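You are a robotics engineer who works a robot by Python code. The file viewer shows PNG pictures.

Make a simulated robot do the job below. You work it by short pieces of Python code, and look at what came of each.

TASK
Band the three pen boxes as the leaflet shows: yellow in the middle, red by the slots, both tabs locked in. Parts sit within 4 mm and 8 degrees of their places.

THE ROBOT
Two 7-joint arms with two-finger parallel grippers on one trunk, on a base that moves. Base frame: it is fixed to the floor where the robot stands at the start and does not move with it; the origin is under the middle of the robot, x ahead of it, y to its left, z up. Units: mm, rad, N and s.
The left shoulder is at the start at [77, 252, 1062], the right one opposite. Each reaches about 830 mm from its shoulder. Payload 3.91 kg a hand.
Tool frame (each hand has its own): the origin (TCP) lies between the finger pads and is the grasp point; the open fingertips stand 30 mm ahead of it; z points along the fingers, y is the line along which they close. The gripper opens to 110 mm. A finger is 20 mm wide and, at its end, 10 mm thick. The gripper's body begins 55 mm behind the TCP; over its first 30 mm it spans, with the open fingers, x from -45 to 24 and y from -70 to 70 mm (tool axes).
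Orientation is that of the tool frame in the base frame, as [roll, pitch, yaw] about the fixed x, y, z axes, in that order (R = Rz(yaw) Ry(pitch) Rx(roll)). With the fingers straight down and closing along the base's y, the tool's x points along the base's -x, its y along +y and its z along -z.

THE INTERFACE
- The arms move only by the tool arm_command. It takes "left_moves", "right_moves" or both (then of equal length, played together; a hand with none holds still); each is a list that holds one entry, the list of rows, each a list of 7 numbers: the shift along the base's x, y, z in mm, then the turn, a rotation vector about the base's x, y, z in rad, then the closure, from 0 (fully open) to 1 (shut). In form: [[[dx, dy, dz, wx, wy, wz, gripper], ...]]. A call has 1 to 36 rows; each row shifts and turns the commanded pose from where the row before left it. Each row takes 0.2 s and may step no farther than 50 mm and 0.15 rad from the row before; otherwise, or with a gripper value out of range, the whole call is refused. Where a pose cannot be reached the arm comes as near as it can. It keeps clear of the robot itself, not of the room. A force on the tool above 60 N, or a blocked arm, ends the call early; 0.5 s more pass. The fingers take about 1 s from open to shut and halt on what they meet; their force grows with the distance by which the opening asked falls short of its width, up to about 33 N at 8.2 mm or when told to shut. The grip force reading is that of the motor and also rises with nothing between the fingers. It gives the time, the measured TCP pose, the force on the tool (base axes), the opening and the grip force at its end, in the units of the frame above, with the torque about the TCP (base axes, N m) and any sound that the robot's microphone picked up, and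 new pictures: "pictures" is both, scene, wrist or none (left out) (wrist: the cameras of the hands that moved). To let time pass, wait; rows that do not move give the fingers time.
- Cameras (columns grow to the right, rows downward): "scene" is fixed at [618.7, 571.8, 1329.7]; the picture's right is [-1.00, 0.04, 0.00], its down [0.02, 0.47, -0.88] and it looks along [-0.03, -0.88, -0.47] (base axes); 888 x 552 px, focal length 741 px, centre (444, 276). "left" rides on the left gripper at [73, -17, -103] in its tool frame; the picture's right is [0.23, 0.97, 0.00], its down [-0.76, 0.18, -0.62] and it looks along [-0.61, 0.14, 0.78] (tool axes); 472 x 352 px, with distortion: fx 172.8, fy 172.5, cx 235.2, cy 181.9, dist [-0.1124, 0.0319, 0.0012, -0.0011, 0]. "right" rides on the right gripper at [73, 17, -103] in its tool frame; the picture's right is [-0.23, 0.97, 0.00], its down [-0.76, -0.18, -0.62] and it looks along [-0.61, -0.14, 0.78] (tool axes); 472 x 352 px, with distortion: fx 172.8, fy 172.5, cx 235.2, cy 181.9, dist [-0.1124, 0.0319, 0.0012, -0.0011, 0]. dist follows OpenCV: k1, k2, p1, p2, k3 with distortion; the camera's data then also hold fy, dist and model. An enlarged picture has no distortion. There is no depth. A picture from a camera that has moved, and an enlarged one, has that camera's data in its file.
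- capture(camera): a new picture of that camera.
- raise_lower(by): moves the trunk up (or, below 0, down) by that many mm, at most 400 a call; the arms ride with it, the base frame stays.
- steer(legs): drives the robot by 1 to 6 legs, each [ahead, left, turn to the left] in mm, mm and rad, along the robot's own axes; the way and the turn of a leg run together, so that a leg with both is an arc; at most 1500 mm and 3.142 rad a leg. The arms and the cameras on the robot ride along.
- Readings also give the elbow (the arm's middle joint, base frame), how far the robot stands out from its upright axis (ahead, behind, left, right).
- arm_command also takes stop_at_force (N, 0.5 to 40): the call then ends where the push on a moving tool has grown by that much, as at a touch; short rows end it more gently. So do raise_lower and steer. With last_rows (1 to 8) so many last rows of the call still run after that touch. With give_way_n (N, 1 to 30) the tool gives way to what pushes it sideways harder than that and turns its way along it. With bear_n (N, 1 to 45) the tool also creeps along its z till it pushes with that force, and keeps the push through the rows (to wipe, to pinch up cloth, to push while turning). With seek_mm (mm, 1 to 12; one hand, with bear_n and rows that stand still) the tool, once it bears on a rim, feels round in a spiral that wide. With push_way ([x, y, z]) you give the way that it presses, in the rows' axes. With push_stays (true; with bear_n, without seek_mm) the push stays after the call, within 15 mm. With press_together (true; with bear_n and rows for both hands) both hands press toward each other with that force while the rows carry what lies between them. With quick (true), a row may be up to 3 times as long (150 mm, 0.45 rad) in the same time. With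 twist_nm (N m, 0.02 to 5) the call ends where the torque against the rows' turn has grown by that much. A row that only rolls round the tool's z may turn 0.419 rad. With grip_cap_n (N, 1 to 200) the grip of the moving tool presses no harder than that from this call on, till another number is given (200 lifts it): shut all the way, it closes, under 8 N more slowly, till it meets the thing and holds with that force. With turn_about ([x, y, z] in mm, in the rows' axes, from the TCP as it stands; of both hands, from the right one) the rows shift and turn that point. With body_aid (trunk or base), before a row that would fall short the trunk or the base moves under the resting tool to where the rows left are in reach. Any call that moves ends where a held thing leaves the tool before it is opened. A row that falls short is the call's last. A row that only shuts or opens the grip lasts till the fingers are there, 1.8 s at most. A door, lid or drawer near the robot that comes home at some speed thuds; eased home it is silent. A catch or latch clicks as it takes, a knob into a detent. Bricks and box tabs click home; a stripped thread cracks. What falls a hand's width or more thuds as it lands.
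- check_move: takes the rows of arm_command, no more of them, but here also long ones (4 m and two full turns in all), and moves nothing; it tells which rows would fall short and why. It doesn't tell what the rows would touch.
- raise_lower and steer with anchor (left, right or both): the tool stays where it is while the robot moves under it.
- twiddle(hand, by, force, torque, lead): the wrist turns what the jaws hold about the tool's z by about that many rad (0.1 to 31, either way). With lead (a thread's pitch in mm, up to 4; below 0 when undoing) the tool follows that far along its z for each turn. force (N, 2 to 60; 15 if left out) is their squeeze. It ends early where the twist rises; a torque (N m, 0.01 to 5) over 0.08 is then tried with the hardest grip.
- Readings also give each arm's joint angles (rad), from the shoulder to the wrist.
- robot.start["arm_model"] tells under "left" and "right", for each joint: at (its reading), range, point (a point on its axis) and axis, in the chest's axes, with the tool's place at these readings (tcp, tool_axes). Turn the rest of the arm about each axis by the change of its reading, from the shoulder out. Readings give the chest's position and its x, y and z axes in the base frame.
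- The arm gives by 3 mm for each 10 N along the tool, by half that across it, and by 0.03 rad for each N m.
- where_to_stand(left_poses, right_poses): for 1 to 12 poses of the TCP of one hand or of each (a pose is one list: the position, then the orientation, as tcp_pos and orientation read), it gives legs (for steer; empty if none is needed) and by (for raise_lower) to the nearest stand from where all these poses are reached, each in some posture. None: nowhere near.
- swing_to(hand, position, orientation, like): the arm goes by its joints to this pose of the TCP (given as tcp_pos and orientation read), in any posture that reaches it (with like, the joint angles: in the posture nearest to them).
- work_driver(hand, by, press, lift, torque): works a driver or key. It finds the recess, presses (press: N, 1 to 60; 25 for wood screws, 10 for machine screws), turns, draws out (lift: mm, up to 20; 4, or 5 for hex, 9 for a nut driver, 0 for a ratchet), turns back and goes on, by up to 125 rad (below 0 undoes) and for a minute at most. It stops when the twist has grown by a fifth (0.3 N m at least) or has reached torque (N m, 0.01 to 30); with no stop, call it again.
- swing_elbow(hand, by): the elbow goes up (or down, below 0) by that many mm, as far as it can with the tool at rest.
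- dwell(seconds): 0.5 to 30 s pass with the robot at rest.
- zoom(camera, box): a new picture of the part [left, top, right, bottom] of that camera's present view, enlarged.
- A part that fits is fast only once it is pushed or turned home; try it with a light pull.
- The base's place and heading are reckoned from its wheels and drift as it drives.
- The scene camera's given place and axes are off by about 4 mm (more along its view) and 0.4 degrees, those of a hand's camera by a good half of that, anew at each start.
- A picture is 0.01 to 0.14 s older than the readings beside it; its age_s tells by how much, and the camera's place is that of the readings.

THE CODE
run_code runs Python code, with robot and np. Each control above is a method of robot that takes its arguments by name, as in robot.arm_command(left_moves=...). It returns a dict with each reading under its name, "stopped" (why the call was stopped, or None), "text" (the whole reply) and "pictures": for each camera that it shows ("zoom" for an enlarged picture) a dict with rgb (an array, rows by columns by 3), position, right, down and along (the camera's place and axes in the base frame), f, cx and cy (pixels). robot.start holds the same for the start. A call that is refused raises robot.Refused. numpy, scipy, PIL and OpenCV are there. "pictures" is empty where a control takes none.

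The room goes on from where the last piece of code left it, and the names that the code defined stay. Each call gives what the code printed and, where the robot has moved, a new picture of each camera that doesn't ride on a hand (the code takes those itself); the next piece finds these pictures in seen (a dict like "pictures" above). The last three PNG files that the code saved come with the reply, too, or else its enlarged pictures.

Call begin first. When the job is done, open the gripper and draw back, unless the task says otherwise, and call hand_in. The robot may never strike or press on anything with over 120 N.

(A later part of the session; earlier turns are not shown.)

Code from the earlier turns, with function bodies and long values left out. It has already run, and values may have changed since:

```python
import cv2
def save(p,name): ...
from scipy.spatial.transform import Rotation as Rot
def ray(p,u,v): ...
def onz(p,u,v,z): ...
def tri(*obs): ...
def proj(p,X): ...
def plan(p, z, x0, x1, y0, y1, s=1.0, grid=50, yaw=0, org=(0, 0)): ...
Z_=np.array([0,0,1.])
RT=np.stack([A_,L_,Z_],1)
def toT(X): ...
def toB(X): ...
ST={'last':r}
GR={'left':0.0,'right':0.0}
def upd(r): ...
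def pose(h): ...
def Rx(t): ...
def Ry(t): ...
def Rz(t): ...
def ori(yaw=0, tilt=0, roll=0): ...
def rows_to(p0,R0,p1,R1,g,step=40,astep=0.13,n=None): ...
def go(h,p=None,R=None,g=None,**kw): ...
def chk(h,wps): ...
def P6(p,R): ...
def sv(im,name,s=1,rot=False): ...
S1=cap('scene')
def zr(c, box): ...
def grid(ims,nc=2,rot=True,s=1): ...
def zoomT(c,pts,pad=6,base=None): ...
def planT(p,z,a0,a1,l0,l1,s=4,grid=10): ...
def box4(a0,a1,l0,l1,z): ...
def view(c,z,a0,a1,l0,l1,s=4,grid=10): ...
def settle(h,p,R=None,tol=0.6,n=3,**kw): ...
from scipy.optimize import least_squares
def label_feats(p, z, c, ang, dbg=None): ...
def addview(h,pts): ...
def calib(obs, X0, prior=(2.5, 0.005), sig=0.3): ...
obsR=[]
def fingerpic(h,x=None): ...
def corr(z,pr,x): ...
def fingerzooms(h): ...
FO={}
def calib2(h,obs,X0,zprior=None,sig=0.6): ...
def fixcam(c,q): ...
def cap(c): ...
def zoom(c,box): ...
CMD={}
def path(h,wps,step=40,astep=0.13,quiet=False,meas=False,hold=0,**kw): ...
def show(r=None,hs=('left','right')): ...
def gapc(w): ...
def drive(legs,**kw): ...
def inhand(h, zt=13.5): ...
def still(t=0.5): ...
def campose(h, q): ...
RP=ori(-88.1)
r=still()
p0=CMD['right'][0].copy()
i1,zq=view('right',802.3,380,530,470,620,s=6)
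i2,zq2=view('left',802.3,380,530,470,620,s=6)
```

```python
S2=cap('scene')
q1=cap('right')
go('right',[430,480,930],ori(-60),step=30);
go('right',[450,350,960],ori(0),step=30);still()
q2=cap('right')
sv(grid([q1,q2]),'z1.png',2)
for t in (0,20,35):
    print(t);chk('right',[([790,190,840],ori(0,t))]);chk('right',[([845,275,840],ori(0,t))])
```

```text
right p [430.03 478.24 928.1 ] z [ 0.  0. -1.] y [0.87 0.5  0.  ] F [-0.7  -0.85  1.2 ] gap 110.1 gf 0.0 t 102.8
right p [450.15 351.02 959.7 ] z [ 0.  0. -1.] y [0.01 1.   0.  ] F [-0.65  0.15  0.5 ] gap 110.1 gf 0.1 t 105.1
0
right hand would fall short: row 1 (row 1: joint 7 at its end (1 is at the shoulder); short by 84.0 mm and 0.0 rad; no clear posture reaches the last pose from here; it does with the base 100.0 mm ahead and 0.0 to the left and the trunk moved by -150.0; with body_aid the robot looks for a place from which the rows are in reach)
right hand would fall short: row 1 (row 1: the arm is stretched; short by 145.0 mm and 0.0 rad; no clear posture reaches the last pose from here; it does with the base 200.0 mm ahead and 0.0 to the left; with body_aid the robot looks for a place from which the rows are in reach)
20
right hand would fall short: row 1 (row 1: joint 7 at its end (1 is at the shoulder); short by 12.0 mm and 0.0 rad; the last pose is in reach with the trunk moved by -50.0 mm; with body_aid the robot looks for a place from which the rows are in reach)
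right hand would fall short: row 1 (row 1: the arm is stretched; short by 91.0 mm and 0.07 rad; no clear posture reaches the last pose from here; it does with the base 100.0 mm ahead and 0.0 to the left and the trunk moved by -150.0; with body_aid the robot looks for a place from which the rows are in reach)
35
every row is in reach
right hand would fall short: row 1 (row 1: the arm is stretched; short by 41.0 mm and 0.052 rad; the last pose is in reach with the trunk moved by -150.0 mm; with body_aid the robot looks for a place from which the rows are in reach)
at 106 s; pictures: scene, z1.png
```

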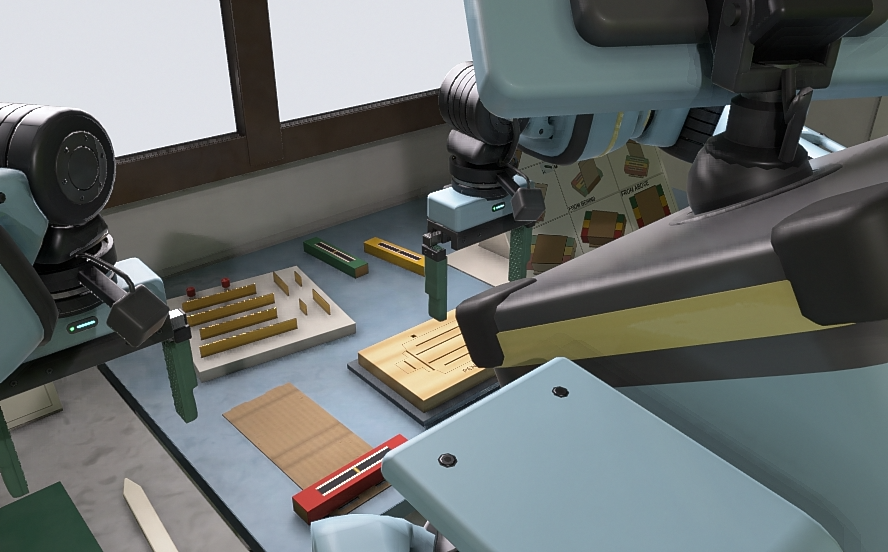

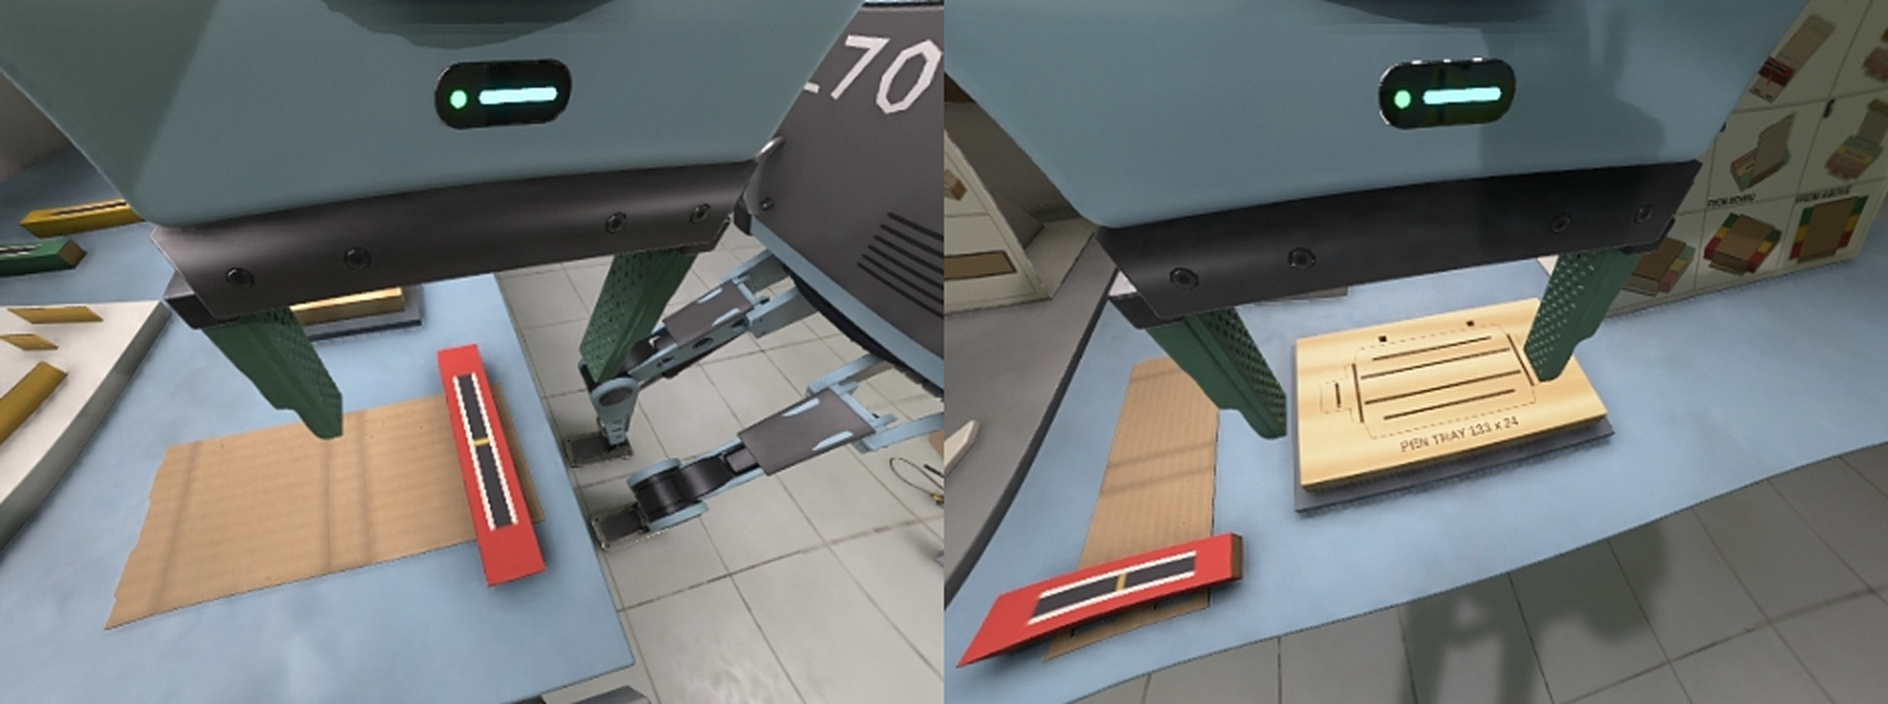

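```python
def rp(u,v): return 471.5-(u+.5)/2, 351.5-(v+.5)/2   # pixel of the 2x rotated picture -> raw
for n,(u,v,z) in dict(toeR=(568,455,10),toeL=(595,530,10),kneeL=(635,490,380),kneeR=(590,390,380)).items(): print(n,toT(onz(q1,*rp(u,v),z)))
go('right',[600,380,1010],ori(-15,35),step=30);still()
q3=cap('right')
go('right',[580,300,1060],ori(-15,45),step=30);still()
q4=cap('right')
sv(grid([q3,q4]),'z1.png',2)
print(toT(ST['last']['right_elbow']))
```

```text
toeR [ 95.21 327.75  10.  ]
toeL [ 95.63 537.96  10.  ]
kneeL [128.45 522.1  380.  ]
kneeR [128.69 313.8  380.  ]
right p [ 601.84  379.84 1009.1 ] z [ 0.56 -0.15 -0.82] y [0.26 0.97 0.  ] F [-0.23  0.19  0.5 ] gap 110.1 gf 0.0 t 107.2
right p [ 578.6  300.3 1060.5] z [ 0.68 -0.18 -0.71] y [0.26 0.97 0.  ] F [-0.15  0.13  0.2 ] gap 110.1 gf 0.0 t 108.9
[ 361.01   39.95 1161.6 ]
at 109 s; pictures: scene, z1.png
```

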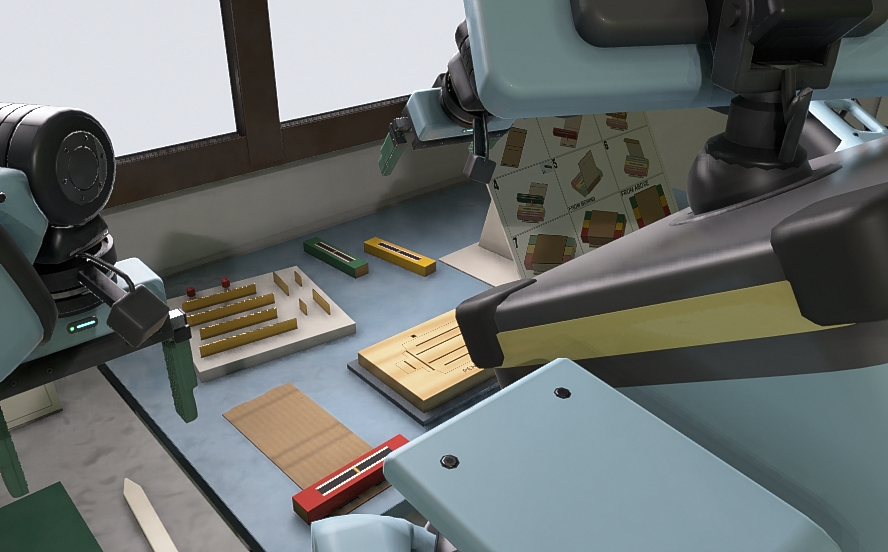

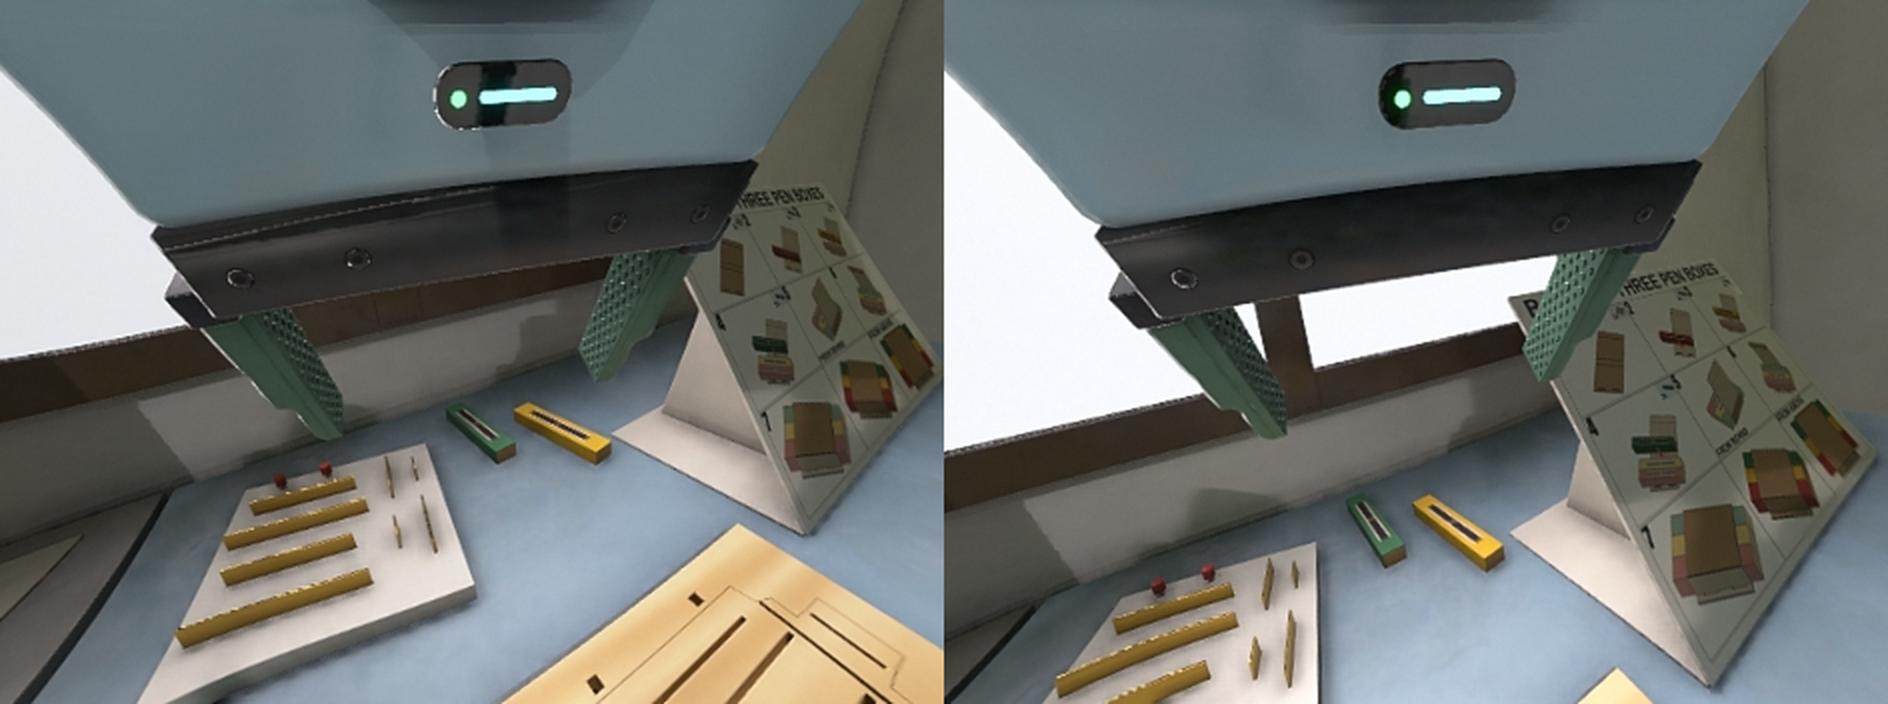

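```python
X,e=tri((q4,*rp(1508-944,296)),(S1,458,102));print('leaflet top corner',toT(X),e)
print('leaf bottom',toT(onz(q4,*rp(1708-944,686),801)),toT(onz(q4,*rp(1511-944,534),801)))
i1,zq=view('right',819.3,680,950,110,420,s=3,grid=20)
sv(i1,'z1.png')
```

```text
leaflet top corner [ 667.54  180.78 1067.52] [0.52, 0.52]
leaf bottom [559.2  144.31 801.  ] [745.81 151.85 801.  ]
at 109 s; pictures: z1.png
```

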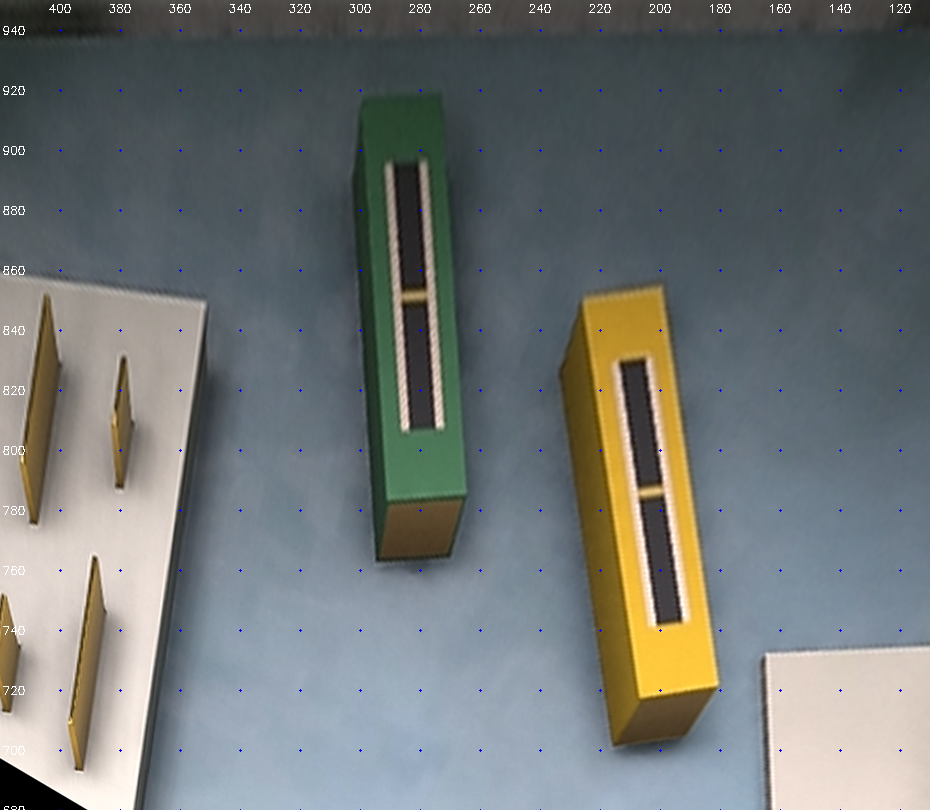

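```python
path('right',[([480,280,1050],ori(0,10)),([350,233,1040],ori(0))],step=35)
print(toT(ST['last']['right_elbow']))
drive([[0,-290,0],[190,0,0]])
for p_,R_ in (([786,203,833],ori(7.7)),([851,282,833],ori(3.3)),([851,282,833],ori(3.3,10)),([455,546,835],ori(92)),([455,546,835],ori(-88))): chk('left',[(p_,R_)])
```

```text
right p [ 348.2   231.08 1040.8 ] z [-0.  0. -1.] y [0. 1. 0.] F [ 0.58 -0.09 -0.6 ] gap 110.1 gf 0.0 t 111.8
[ 286.21  -59.88 1149.8 ]
base [184.44 142.16   0.  ] -0.36406064859093756 [473.0, 311.0, 619.0, 563.0]
left p [ 607.33  469.79 1000.3 ] z [-0. -0. -1.] y [ 0.01  1.   -0.  ] F [0.11 0.29 0.2 ] gap 109.8 gf 0.0 t 116.3
right p [ 535.24  -55.52 1039.4 ] z [-0.  0. -1.] y [0.01 1.   0.  ] F [ 0.55  0.19 -0.1 ] gap 110.1 gf 0.1 t 116.3
every row is in reach
every row is in reach
every row is in reach
left hand would fall short: row 1 (row 1: joint 4 at its end (1 is at the shoulder); short by 30.0 mm and 0.192 rad; the last pose is in reach with the trunk moved by 50.0 mm; with body_aid the robot looks for a place from which the rows are in reach)
left hand would fall short: row 1 (row 1: joint 4 at its end (1 is at the shoulder); short by 33.0 mm and 0.209 rad; the last pose is in reach with the trunk moved by 50.0 mm; with body_aid the robot looks for a place from which the rows are in reach)
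at 116 s; pictures: scene
```

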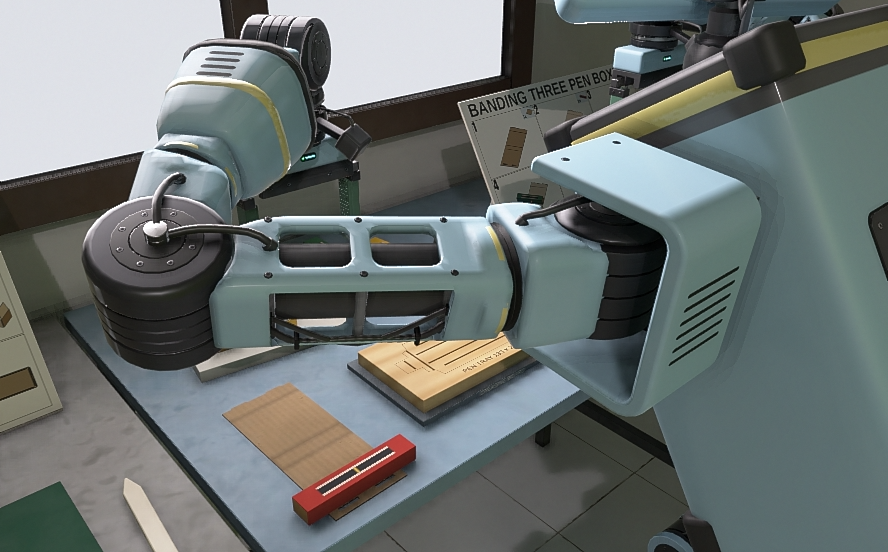

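```python
def rawlook(h,pts,pad=4):
    raw=robot.capture(camera=h)['pictures'][h]
    uv=proj(raw,toB(pts));l,t=uv.min(0)-pad;r_,b_=uv.max(0)+pad
    z=robot.zoom(camera=h,box=[int(max(0,l)),int(max(0,t)),int(min(472,r_)),int(min(352,b_))])['pictures']['zoom']
    return raw,z
def axes(q): return np.stack([q['right'],q['down'],q['along']],1)
LV=[];dbg=[]
for p_,R_ in [([760,330,930],ori(0)),([790,250,900],ori(5)),([800,260,880],ori(-35)),([810,290,900],ori(-70)),([780,260,900],ori(35)),([760,300,900],ori(0,18)),([800,245,960],ori(10,-5)),([800,300,880],ori(-20,0,-12))]:
    go('left',p_,R_,0.0,quiet=True,step=30);still()
    o=[]
    for c_,an in (((786,203),7.7),((851,282),3.3)):
        raw,z=rawlook('left',box4(c_[0]-55,c_[0]+55,c_[1]-15,c_[1]+15,819.3))
        f,A=label_feats(z,819.3,c_,an,dbg);o.append((raw,z,f));print(f,A,end=' ')
    print(pose('left')[0]-CMD['left'][0])
    LV.append((CMD['left'],pose('left'),o))
sv(grid(dbg,4,False),'z1.png',0.6)
```

```text
[array([760.19, 195.59, 819.3 ])] [352] [array([825.52, 275.4 , 819.3 ])] [365] [ 0.38  1.62 -1.  ]
[array([762.51, 193.66, 819.3 ]), array([808.34, 199.83, 819.3 ])] [371, 362] [array([828.5 , 274.17, 819.3 ])] [375] [ 0.21  2.69 -1.1 ]
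[array([807.53, 202.71, 819.3 ])] [378] [array([827.3 , 276.61, 819.3 ])] [385] [0.51 1.69 0.9 ]
[array([807.49, 203.28, 819.3 ])] [377] [array([827.37, 277.54, 819.3 ])] [373] [0.1  1.79 0.2 ]
[array([763.5 , 193.08, 819.3 ]), array([809.01, 199.29, 819.3 ])] [366, 370] [array([829.05, 273.42, 819.3 ])] [368] [-2.98  3.73  0.7 ]
[array([760.79, 194.88, 819.3 ])] [350] [array([825.97, 274.44, 819.3 ])] [362] [-1.81  2.93  1.  ]
[array([762.8 , 193.98, 819.3 ]), array([808.52, 200.16, 819.3 ])] [364, 363] [array([828.58, 274.54, 819.3 ])] [371] [-1.25  2.32  2.2 ]
[] [] [array([826.51, 276.58, 819.3 ])] [376] [0.56 3.31 2.8 ]
at 135 s; pictures: scene, z1.png
```

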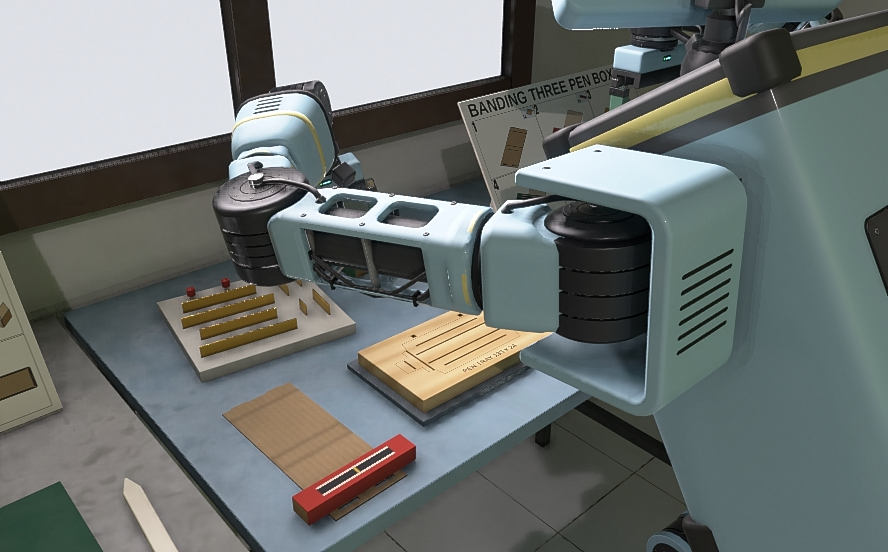

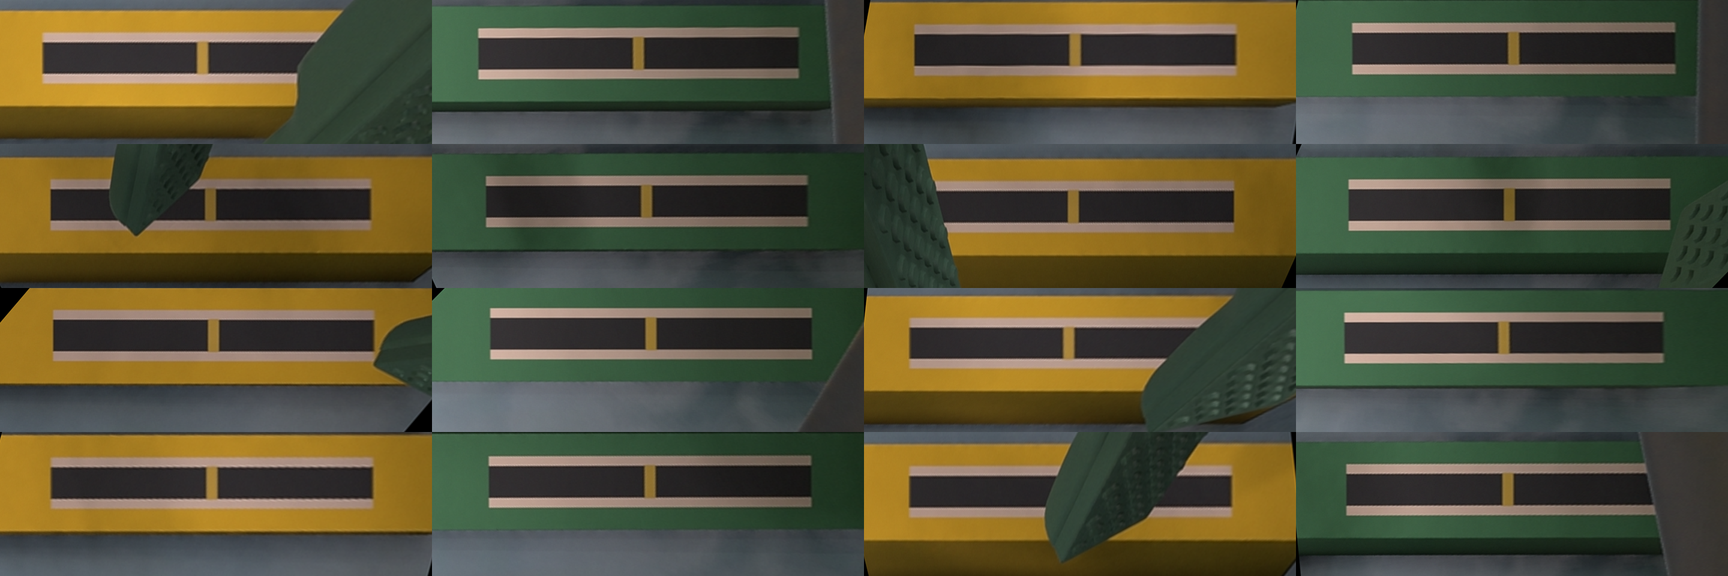

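```python
def orth(M):
    U,_,V=np.linalg.svd(M);return U@V
NOM={}
NOM['left']=(np.mean([m[1].T@(toT(o[0][0]['position'])-m[0]) for c,m,o in LV],0),orth(np.mean([m[1].T@RT.T@axes(o[0][0]) for c,m,o in LV],0)))
print(NOM['left'])
print('ori noise deg',[np.round(np.degrees(Rot.from_matrix(m[1].T@RT.T@orth(axes(o[0][0]))@NOM['left'][1].T).as_rotvec()),2) for c,m,o in LV])
print('cmd vs read deg',[np.round(np.degrees(Rot.from_matrix(m[1]@c[1].T).as_rotvec()),2) for c,m,o in LV])
def fit(h,obs,X0,t0,sig=0.5):
    def res(x):
        t=t0+x[:3];Rw=Rot.from_rotvec(x[3:6]).as_matrix();X=x[7:].reshape(-1,3);o_=[]
        for p,R,d,i in obs:
            oo=p+R@t;dd=R@Rw@d;e=X[i]-oo;o_+=list((e-dd*(e@dd))/sig)
        res.n=len(o_)
        for o,d,xx,s,g in FO[h]:
            e=np.array([xx*.99,s*(g/2+x[6]),30])-t;dd=Rw@d;o_+=list((e-dd*(e@dd))/0.3)
        return np.array(o_+list(x[:3]/2)+list(x[3:6]/0.004)+[(x[6]-1.5)/0.4])
    s=least_squares(res,np.r_[np.zeros(6),1.5,np.ravel(X0)])
    print('rms',np.sqrt(np.mean(s.fun[:res.n]**2))*sig,'t',t0+s.x[:3],'dw deg',np.degrees(s.x[3:6]),s.x[6]);print(s.x[7:].reshape(-1,3))
    return t0+s.x[:3],Rot.from_rotvec(s.x[3:6]).as_matrix()
X0=np.array([[762,194,819],[808,201,819],[827,275,819]],float)
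for mode in ('cmd','read','both'):
    obs=[]
    for c,m,o in LV:
        for raw,z,f in o:
            for X in f:
                i=int(np.argmin(np.linalg.norm(X0-X,axis=1)));d=toB(X)-z['position'];d/=np.linalg.norm(d)
                d=NOM['left'][1]@orth(axes(raw)).T@d
                Rc=RT.T@orth(axes(raw))@NOM['left'][1].T;pc=toT(raw['position'])-Rc@NOM['left'][0]
                pr=c if mode=='cmd' else m if mode=='read' else ((m[0]+pc)/2,orth(m[1]+Rc))
                obs.append((pr[0],pr[1],d,i))
    print(mode);res_=fit('left',obs,X0,NOM['left'][0])
```

```text
(array([  74.35,  -17.12, -102.52]), array([[ 0.23, -0.76, -0.61],
       [ 0.97,  0.18,  0.14],
       [-0.  , -0.62,  0.78]]))
ori noise deg [array([-0.06,  0.02,  0.07]), array([0.01, 0.  , 0.02]), array([-0.04,  0.07,  0.06]), array([ 0.21, -0.11, -0.04]), array([0.04, 0.01, 0.01]), array([-0.05,  0.  ,  0.01]), array([-0.05,  0.03, -0.01]), array([-0.06, -0.02, -0.12])]
cmd vs read deg [array([-0.09,  0.29,  0.  ]), array([ 0.03,  0.  , -0.13]), array([-0.04,  0.1 ,  0.28]), array([ 0.01, -0.03,  0.04]), array([ 0.04, -0.11,  0.13]), array([-0.36,  0.07,  0.17]), array([-0.12, -0.15,  0.1 ]), array([ 0.05, -0.02, -0.11])]
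cmd
rms 0.5265857967990503 t [  70.67  -14.55 -100.12] dw deg [ 0.27 -0.25 -0.12] 0.6468609757651663
[[767.23 193.47 817.14]
 [812.6  199.72 817.08]
 [832.07 273.63 817.5 ]]
read
rms 0.39604189313384236 t [  71.24  -15.24 -101.44] dw deg [ 0.25 -0.16 -0.2 ] 1.1354036104803906
[[765.36 195.5  819.25]
 [811.72 201.74 818.  ]
 [831.17 275.83 818.46]]
both
rms 0.19248857711732575 t [  71.55  -15.43 -102.47] dw deg [ 0.21 -0.06 -0.3 ] 1.4801263295725846
[[765.27 195.27 818.72]
 [811.17 201.86 819.13]
 [830.73 276.16 818.71]]
at 135 s; pictures: none, as the robot has not moved
```

```python
FIT={'left':res_}
t0=np.mean([R.T@(o-p) for p,R,o,d,i in obsR],0);print(t0)
raw=robot.capture(camera='right')['pictures']['right']
NOM['right']=(t0,orth(pose('right')[1].T@RT.T@axes(raw)))
obs=[((p+o-R@t0)/2,R,R.T@d,i) for p,R,o,d,i in obsR]
FIT['right']=fit('right',obs,[[479,-159,819],[481,-112,819]],t0)
EST={}
def est(h,raw=None):
    raw=raw or robot.capture(camera=h)['pictures'][h]
    p,R=pose(h);Rc=RT.T@orth(axes(raw))@NOM[h][1].T;pc=toT(raw['position'])-Rc@NOM[h][0]
    EST[h]=((p+pc)/2,orth(R+Rc),orth(axes(raw)));return EST[h][:2]
def fixcam(c,q):
    if c not in FIT: return q
    p,R,Ar=EST[c];t,Rw=FIT[c]
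    M=RT@R@Rw@NOM[c][1]@Ar.T
    q=dict(q);q['position']=toB(p+R@t)
    for k in ('right','down','along'): q[k]=M@np.array(q[k])
    return q
def cap(c):
    raw=robot.capture(camera=c)['pictures'][c]
    if c in FIT: est(c,raw)
    return fixcam(c,raw)
def zoom(c,box):
    if c in FIT: est(c)
    return fixcam(c,robot.zoom(camera=c,box=[int(round(x)) for x in box])['pictures']['zoom'])
def findbox(h,c_,an,z=819.2):
    u=np.array([np.cos(np.radians(an)),np.sin(np.radians(an)),0]);v=np.cross(Z_,u);c3=np.array([c_[0],c_[1],z])
    q=zoomT(h,[c3+58*i*u+18*j*v for i in(1,-1) for j in(1,-1)],pad=3)
    f,A=label_feats(q,z,c_,an)
    if len(f)!=2: print('findbox failed',f,A);return None
    c=(f[0]+f[1])/2;d=f[1]-f[0];ang=np.degrees(np.arctan2(d[1],d[0]));print('box',c,'ang %.2f len %.2f'%(ang,np.linalg.norm(d)),A);return c,ang
def sync(h):
    # re-anchor the bookkeeping of the commanded pose on the best estimate
    still();CMD[h]=est(h);return CMD[h]
go('left',[788,200,900],ori(8),gapc(55),step=30);sync('left')
cy,ay=findbox('left',(788,198.5),7.9)
go('left',[cy[0],cy[1],860],ori(ay),step=20);sync('left');print(CMD['left'][0])
cy,ay=findbox('left',cy,ay)
sv(cap('left'),'z1.png',2,True)
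```

```text
[  74.04   16.16 -104.9 ]
rms 0.41503951408944034 t [  76.34   16.08 -103.88] dw deg [-0.05 -0.03  0.04] 1.6654912903587284
[[ 479.71 -158.75  818.96]
 [ 481.54 -112.36  819.07]]
left p [787.67 200.67 900.  ] z [ 0.  0. -1.] y [-0.14  0.99  0.  ] F [-0.45 -0.54  0.  ] gap 54.7 gf 0.1 t 136.2
box [787.98 198.41 819.2 ] ang 8.07 len 46.10 [372, 362]
left p [787.74 199.97 861.3 ] z [ 0.  0. -1.] y [-0.14  0.99  0.  ] F [ 0.88 -0.34  0.2 ] gap 54.7 gf 0.0 t 137.7
[787.93 200.52 861.31]
findbox failed [array([811.05, 202.23, 819.2 ])] [373]
Traceback (most recent call last):
  File "code36", line 39, in <module>
    cy,ay=findbox('left',cy,ay)
    ^^^^^
TypeError: cannot unpack non-iterable NoneType object
at 138 s; pictures: scene, 331_zoom.png, 337_zoom.png
```

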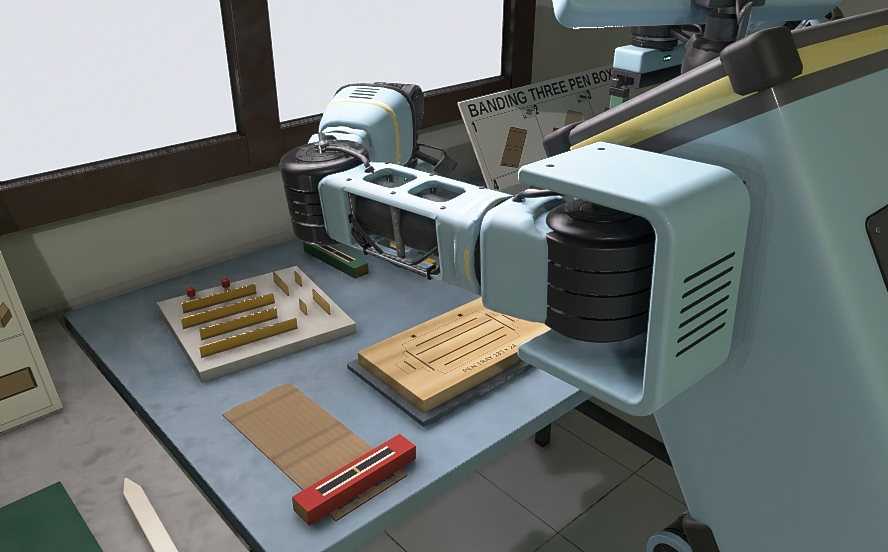

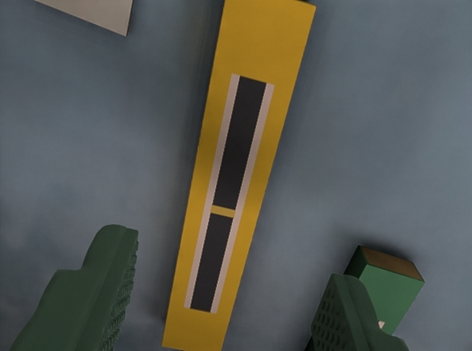

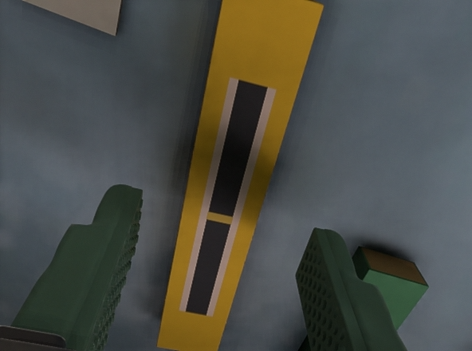

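```python
go('left',[788.1,198.6,833.5],ori(8.07),step=7,hold=1)
go('left',None,None,1.0,grip_cap_n=17,hold=3)
def markpix(h):
    z=robot.zoom(camera=h,box=[190,70,290,230])['pictures']['zoom'];return z['rgb'][::-1,::-1]
m0=markpix('left')
go('left',[788.1,198.6,845],step=5)
path('left',[([780,205,855],),([788,198.6,845],)],step=20);still()
m1=markpix('left')
sv(np.hstack([m0,m1,cv2.absdiff(np.ascontiguousarray(m0),np.ascontiguousarray(m1))]),'z1.png')
```

```text
left p [787.19 198.21 831.6 ] z [ 0.  0. -1.] y [-0.14  0.99  0.  ] F [-0.29  0.11 -0.5 ] gap 54.7 gf 0.1 t 139.3
left p [787.32 198.36 831.5 ] z [-0. -0. -1.] y [-0.14  0.99 -0.  ] F [0.41 0.18 0.4 ] gap 25.9 gf 14.6 t 141.7
left p [787.86 197.14 844.3 ] z [-0. -0. -1.] y [-0.14  0.99 -0.  ] F [-0.04  0.42  0.1 ] gap 25.9 gf 14.2 t 142.7
left p [788.2  197.38 844.2 ] z [-0. -0. -1.] y [-0.14  0.99 -0.  ] F [0.56 0.05 0.6 ] gap 25.9 gf 14.6 t 143.5
at 144 s; pictures: scene, z1.png
```

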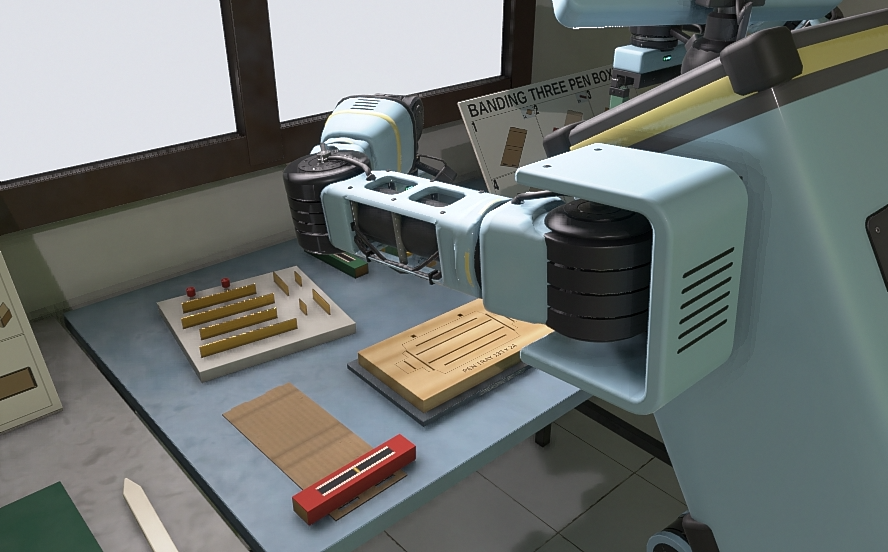

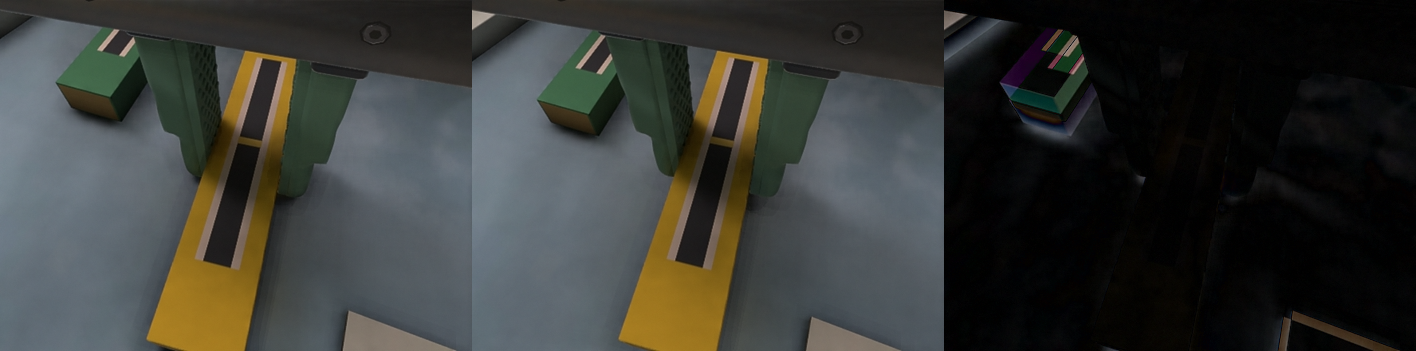

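```python
path('left',[([788,205,880],),([770,260,915],ori(0)),([640,420,915],ori(-30))],step=20)
drive([[-130,0,0]])
chk('left',[([500,480,900],ori(-88)),([460,546,835],ori(-88))])
go('left',[500,500,900],ori(-88),step=20)
go('left',[475,546,875],ori(-88),step=15);sync('left')
sv(cap('left'),'z1.png',2,True)
i1,zq=view('left',802.3,380,530,470,620,s=6)
sv(i1,'z2.png')
```

```text
left p [638.24 417.73 912.2 ] z [-0.01  0.   -1.  ] y [ 0.5   0.86 -0.  ] F [-0.5   0.02 -0.3 ] gap 25.9 gf 14.5 t 147.8
base [ 53.52 149.1    0.  ] -0.13487753053860807 [504.0, 312.0, 592.0, 562.0]
left p [508.58 420.39 912.6 ] z [-0.01  0.   -1.  ] y [ 0.5   0.86 -0.  ] F [-0.15  0.13  0.  ] gap 25.9 gf 14.6 t 149.5
right p [ 407.08  -55.91 1041.  ] z [-0.  0. -1.] y [0.01 1.   0.  ] F [0.71 0.71 0.1 ] gap 110.1 gf 0.1 t 149.5
every row is in reach
left p [500.63 500.04 900.1 ] z [ 0. -0. -1.] y [1.   0.04 0.  ] F [-0.15  0.13  0.2 ] gap 25.9 gf 15.0 t 152.0
left p [476.92 547.16 873.2 ] z [ 0. -0. -1.] y [1.   0.04 0.  ] F [-0.2  -0.09 -0.6 ] gap 25.9 gf 14.0 t 153.3
at 154 s; pictures: scene, z1.png, z2.png
```

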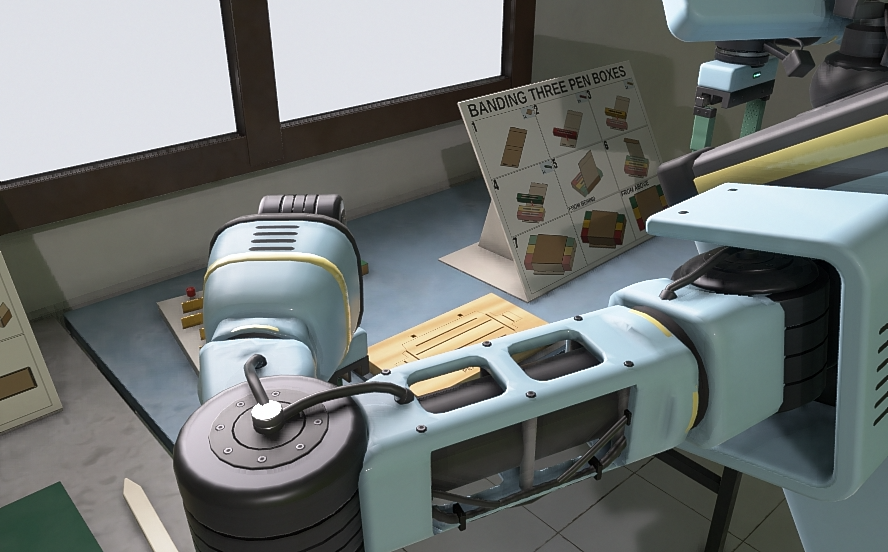

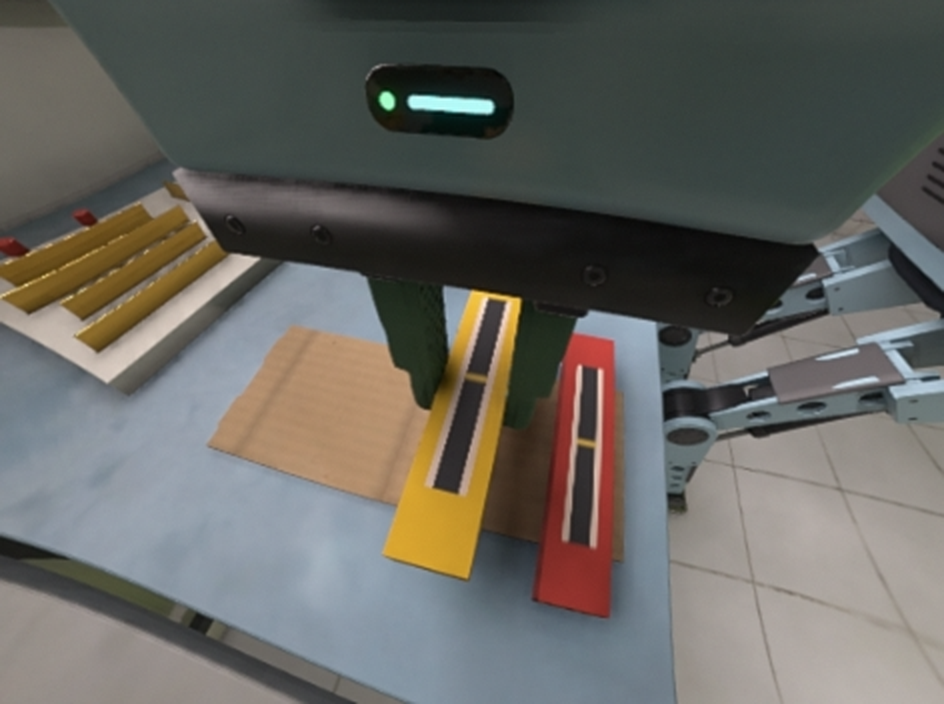

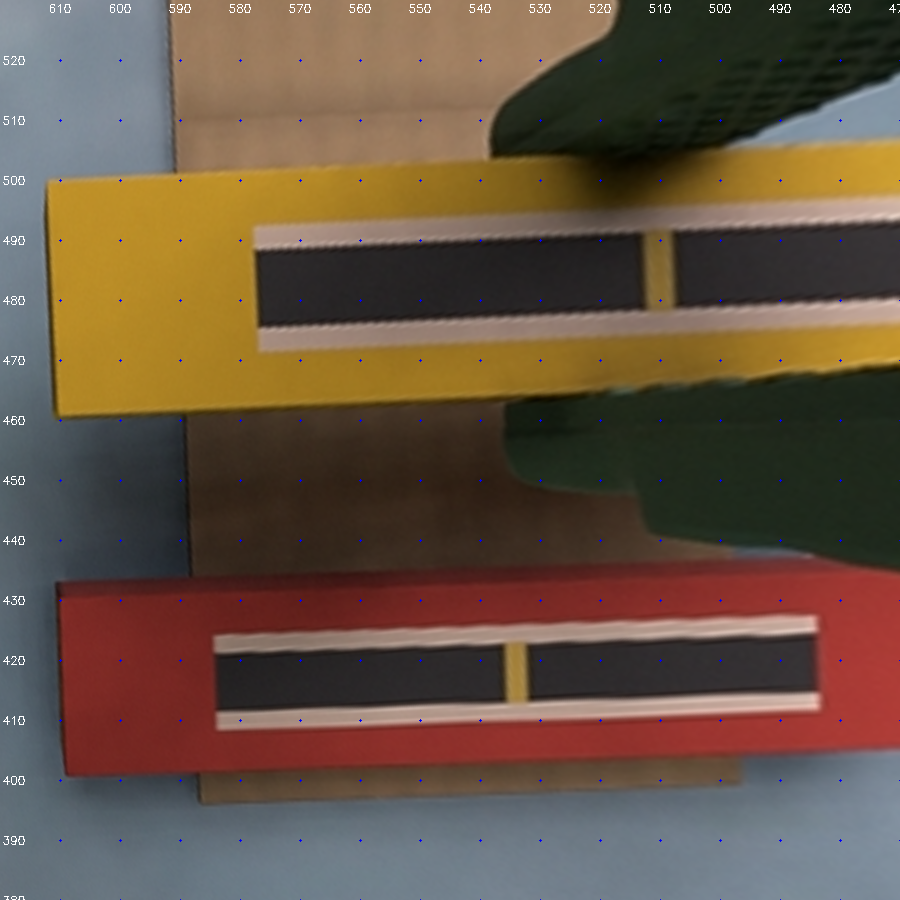

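```python
p,R=CMD['left'];print(p,np.degrees(np.arctan2(R[1,0],R[0,0])))
cr,ar=findbox('left',(420,544),92,820.7)
o=findbox('left',p[:2],92,p[2]-12.8)
off=o[0]-p if o else np.zeros(3);print(off)
ua=np.array([np.cos(np.radians(ar-90)),np.sin(np.radians(ar-90)),0]);ul=np.cross(Z_,ua)
tgt=cr+ua*(26.5+16)-ul*0.5-off;tgt[2]=842
RP=ori(ar-180)
go('left',tgt+[0,0,18],RP,step=8)
go('left',tgt,RP,step=5)
go('left',tgt-[0,0,11],step=1,stop_at_force=1.5)
```

```text
[475.65 546.04 873.63] 92.51967801350706
box [422.07 542.92 820.7 ] ang 91.86 len 46.54 [353, 364]
box [475.59 546.24 860.83] ang 92.60 len 45.61 [351, 366]
[ -0.06   0.2  -12.8 ]
left p [465.73 544.61 859.4 ] z [-0.  0. -1.] y [ 1.    0.02 -0.  ] F [-0.86 -0.72 -0.4 ] gap 25.9 gf 14.8 t 154.6
left p [464.94 542.41 843.3 ] z [-0.  0. -1.] y [ 1.    0.02 -0.  ] F [ 0.29 -0.11 -0.4 ] gap 25.9 gf 14.8 t 155.9
left p [464.54 544.43 834.4 ] z [-0.  0. -1.] y [ 1.    0.02 -0.  ] F [ 0.37 -0.18  0.4 ] gap 25.9 gf 14.7 t 158.8
    ["stopped in row 11 (left hand): the force on the tool changed by as much as was asked; the commanded pose now lies on the row's line, as far along as the tool got"]
at 159 s; pictures: scene, 361_zoom.png, 364_zoom.png
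```

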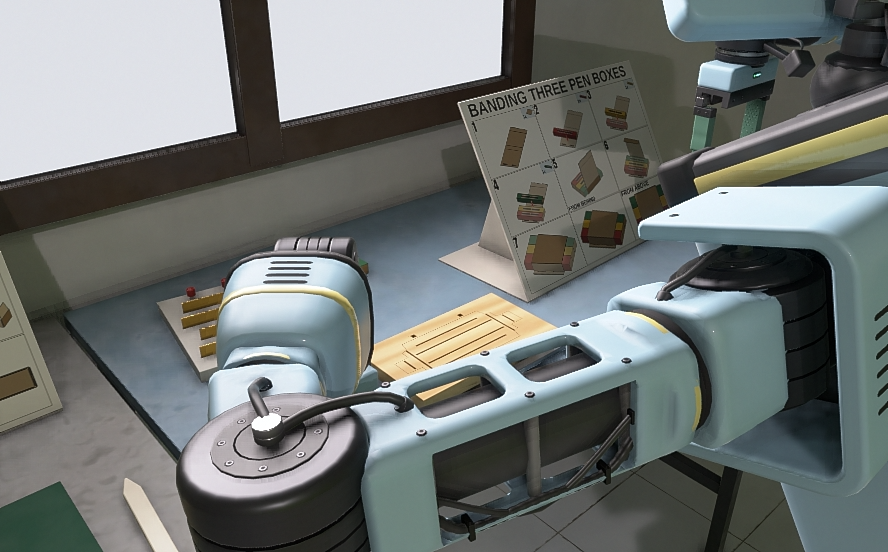

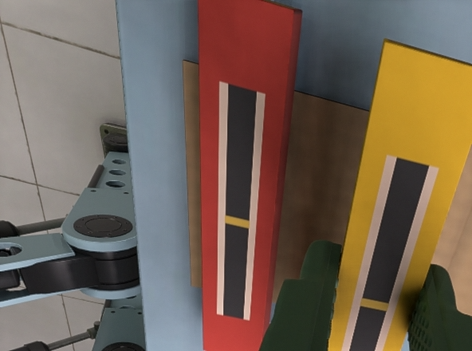

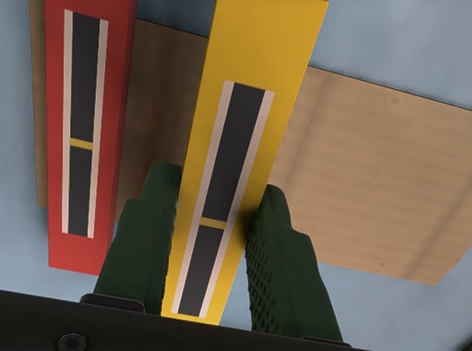

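```python
go('left',None,None,gapc(31),hold=3)
p0=CMD['left'][0].copy()
go('left',p0+[0,0,30],step=6)
go('left',[440,543,880],None,gapc(100),step=15,hold=2);sync('left')
cr,ar=findbox('left',cr,92,820.7);cy,ay=findbox('left',(464,544),92,820.7)
i1,zq=view('left',820.7,380,530,465,620,s=6);sv(i1,'z1.png')
```

```text
left p [466.59 543.77 832.7 ] z [-0.  0. -1.] y [ 1.    0.02 -0.  ] F [0.05 0.22 0.  ] gap 30.7 gf 0.0 t 159.9
left p [463.88 543.94 863.5 ] z [-0.  0. -1.] y [ 1.    0.02 -0.  ] F [-0.09  0.2  -0.6 ] gap 30.7 gf 0.1 t 161.3
left p [439.43 544.05 879.7 ] z [-0.  0. -1.] y [ 1.    0.03 -0.  ] F [-0.18 -0.37 -0.5 ] gap 99.5 gf 0.1 t 162.2
box [421.53 543.49 820.7 ] ang 91.92 len 46.03 [346, 349]
box [463.25 543.86 820.7 ] ang 91.57 len 45.80 [339, 348]
at 163 s; pictures: scene, z1.png
```

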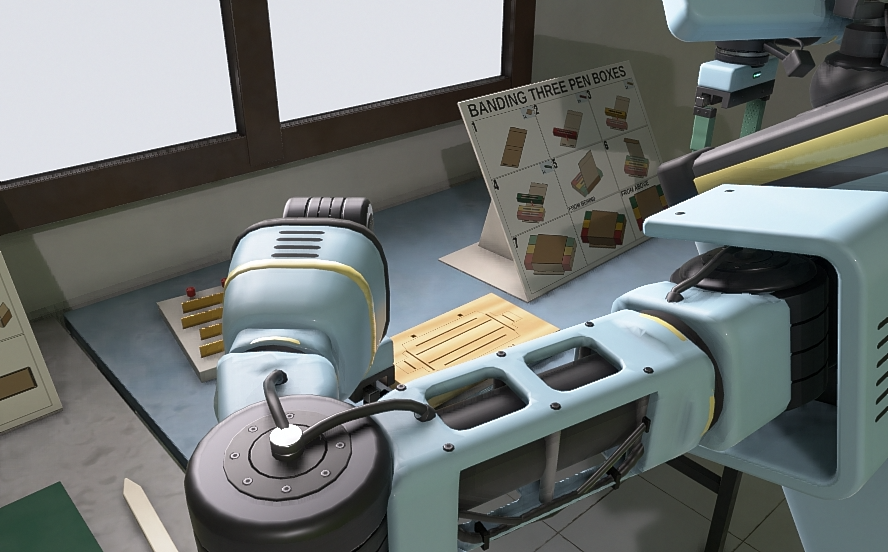

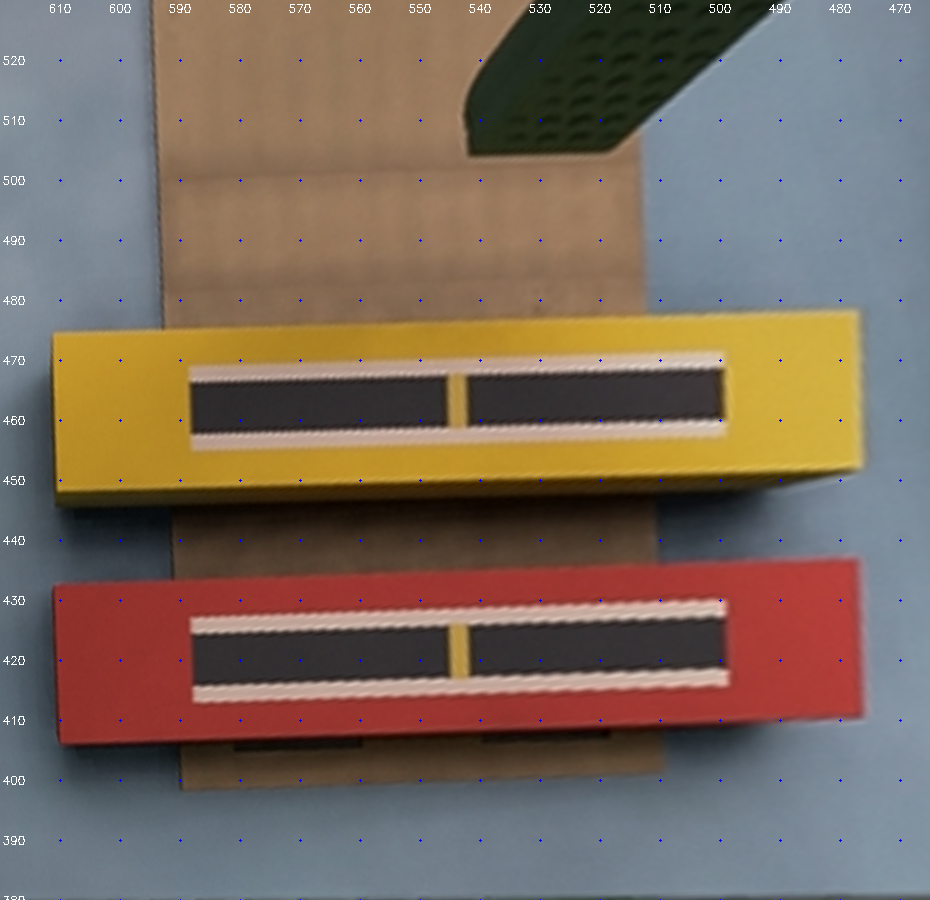

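```python
def gripramp(h,w0,w1,n,**kw):
    rows=[[0,0,0,0,0,0,gapc(w)] for w in np.linspace(w0,w1,n+1)[1:]]+[[0,0,0,0,0,0,gapc(w1)]]*2
    GR[h]=gapc(w1);r=upd(robot.arm_command(**{h+'_moves':[rows]},**kw));show(r,(h,));return r
ua=np.array([np.cos(np.radians(1.9)),np.sin(np.radians(1.9)),0]);ul=np.cross(Z_,ua)
t=cr+ua*13.4;t[2]=850
go('left',t,ori(-88.1),step=10)
t[2]=836;go('left',t,step=5,hold=1)
print(est('left')[0])
gripramp('left',100,52.5,14)
i1,zq=view('left',820.7,380,530,465,620,s=6);sv(i1,'z1.png')
gripramp('left',52.5,62,2)
go('left',t+[0,0,44],step=10);sync('left')
cr,ar=findbox('left',cr,92,820.7);cy,ay=findbox('left',cr+ua*26.5,92,820.7)
i1,zq=view('left',802.3,380,530,465,620,s=6);sv(i1,'z2.png')
```

```text
left p [436.58 544.2  849.5 ] z [ 0. -0. -1.] y [1.   0.03 0.  ] F [-0.33  0.54 -0.5 ] gap 99.5 gf 0.0 t 163.8
left p [436.39 543.97 836.4 ] z [ 0. -0. -1.] y [1.   0.03 0.  ] F [-0.67 -1.13  0.1 ] gap 99.5 gf 0.1 t 164.7
[435.83 543.21 836.22]
left p [436.54 543.84 836.3 ] z [ 0. -0. -1.] y [1.   0.03 0.  ] F [-0.13 -0.15  0.3 ] gap 53.4 gf 3.1 t 168.1
left p [436.54 543.84 836.4 ] z [ 0. -0. -1.] y [1.   0.03 0.  ] F [0.06 0.08 0.1 ] gap 62.5 gf 0.1 t 169.1
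left p [436.37 543.33 880.5 ] z [ 0. -0. -1.] y [1.   0.03 0.  ] F [-0.06 -0.08  0.2 ] gap 62.5 gf 0.0 t 170.4
box [422.44 543.31 820.7 ] ang 92.22 len 46.23 [347, 352]
box [449.34 542.91 820.7 ] ang 92.24 len 45.96 [347, 355]
at 171 s; pictures: scene, z1.png, z2.png
```

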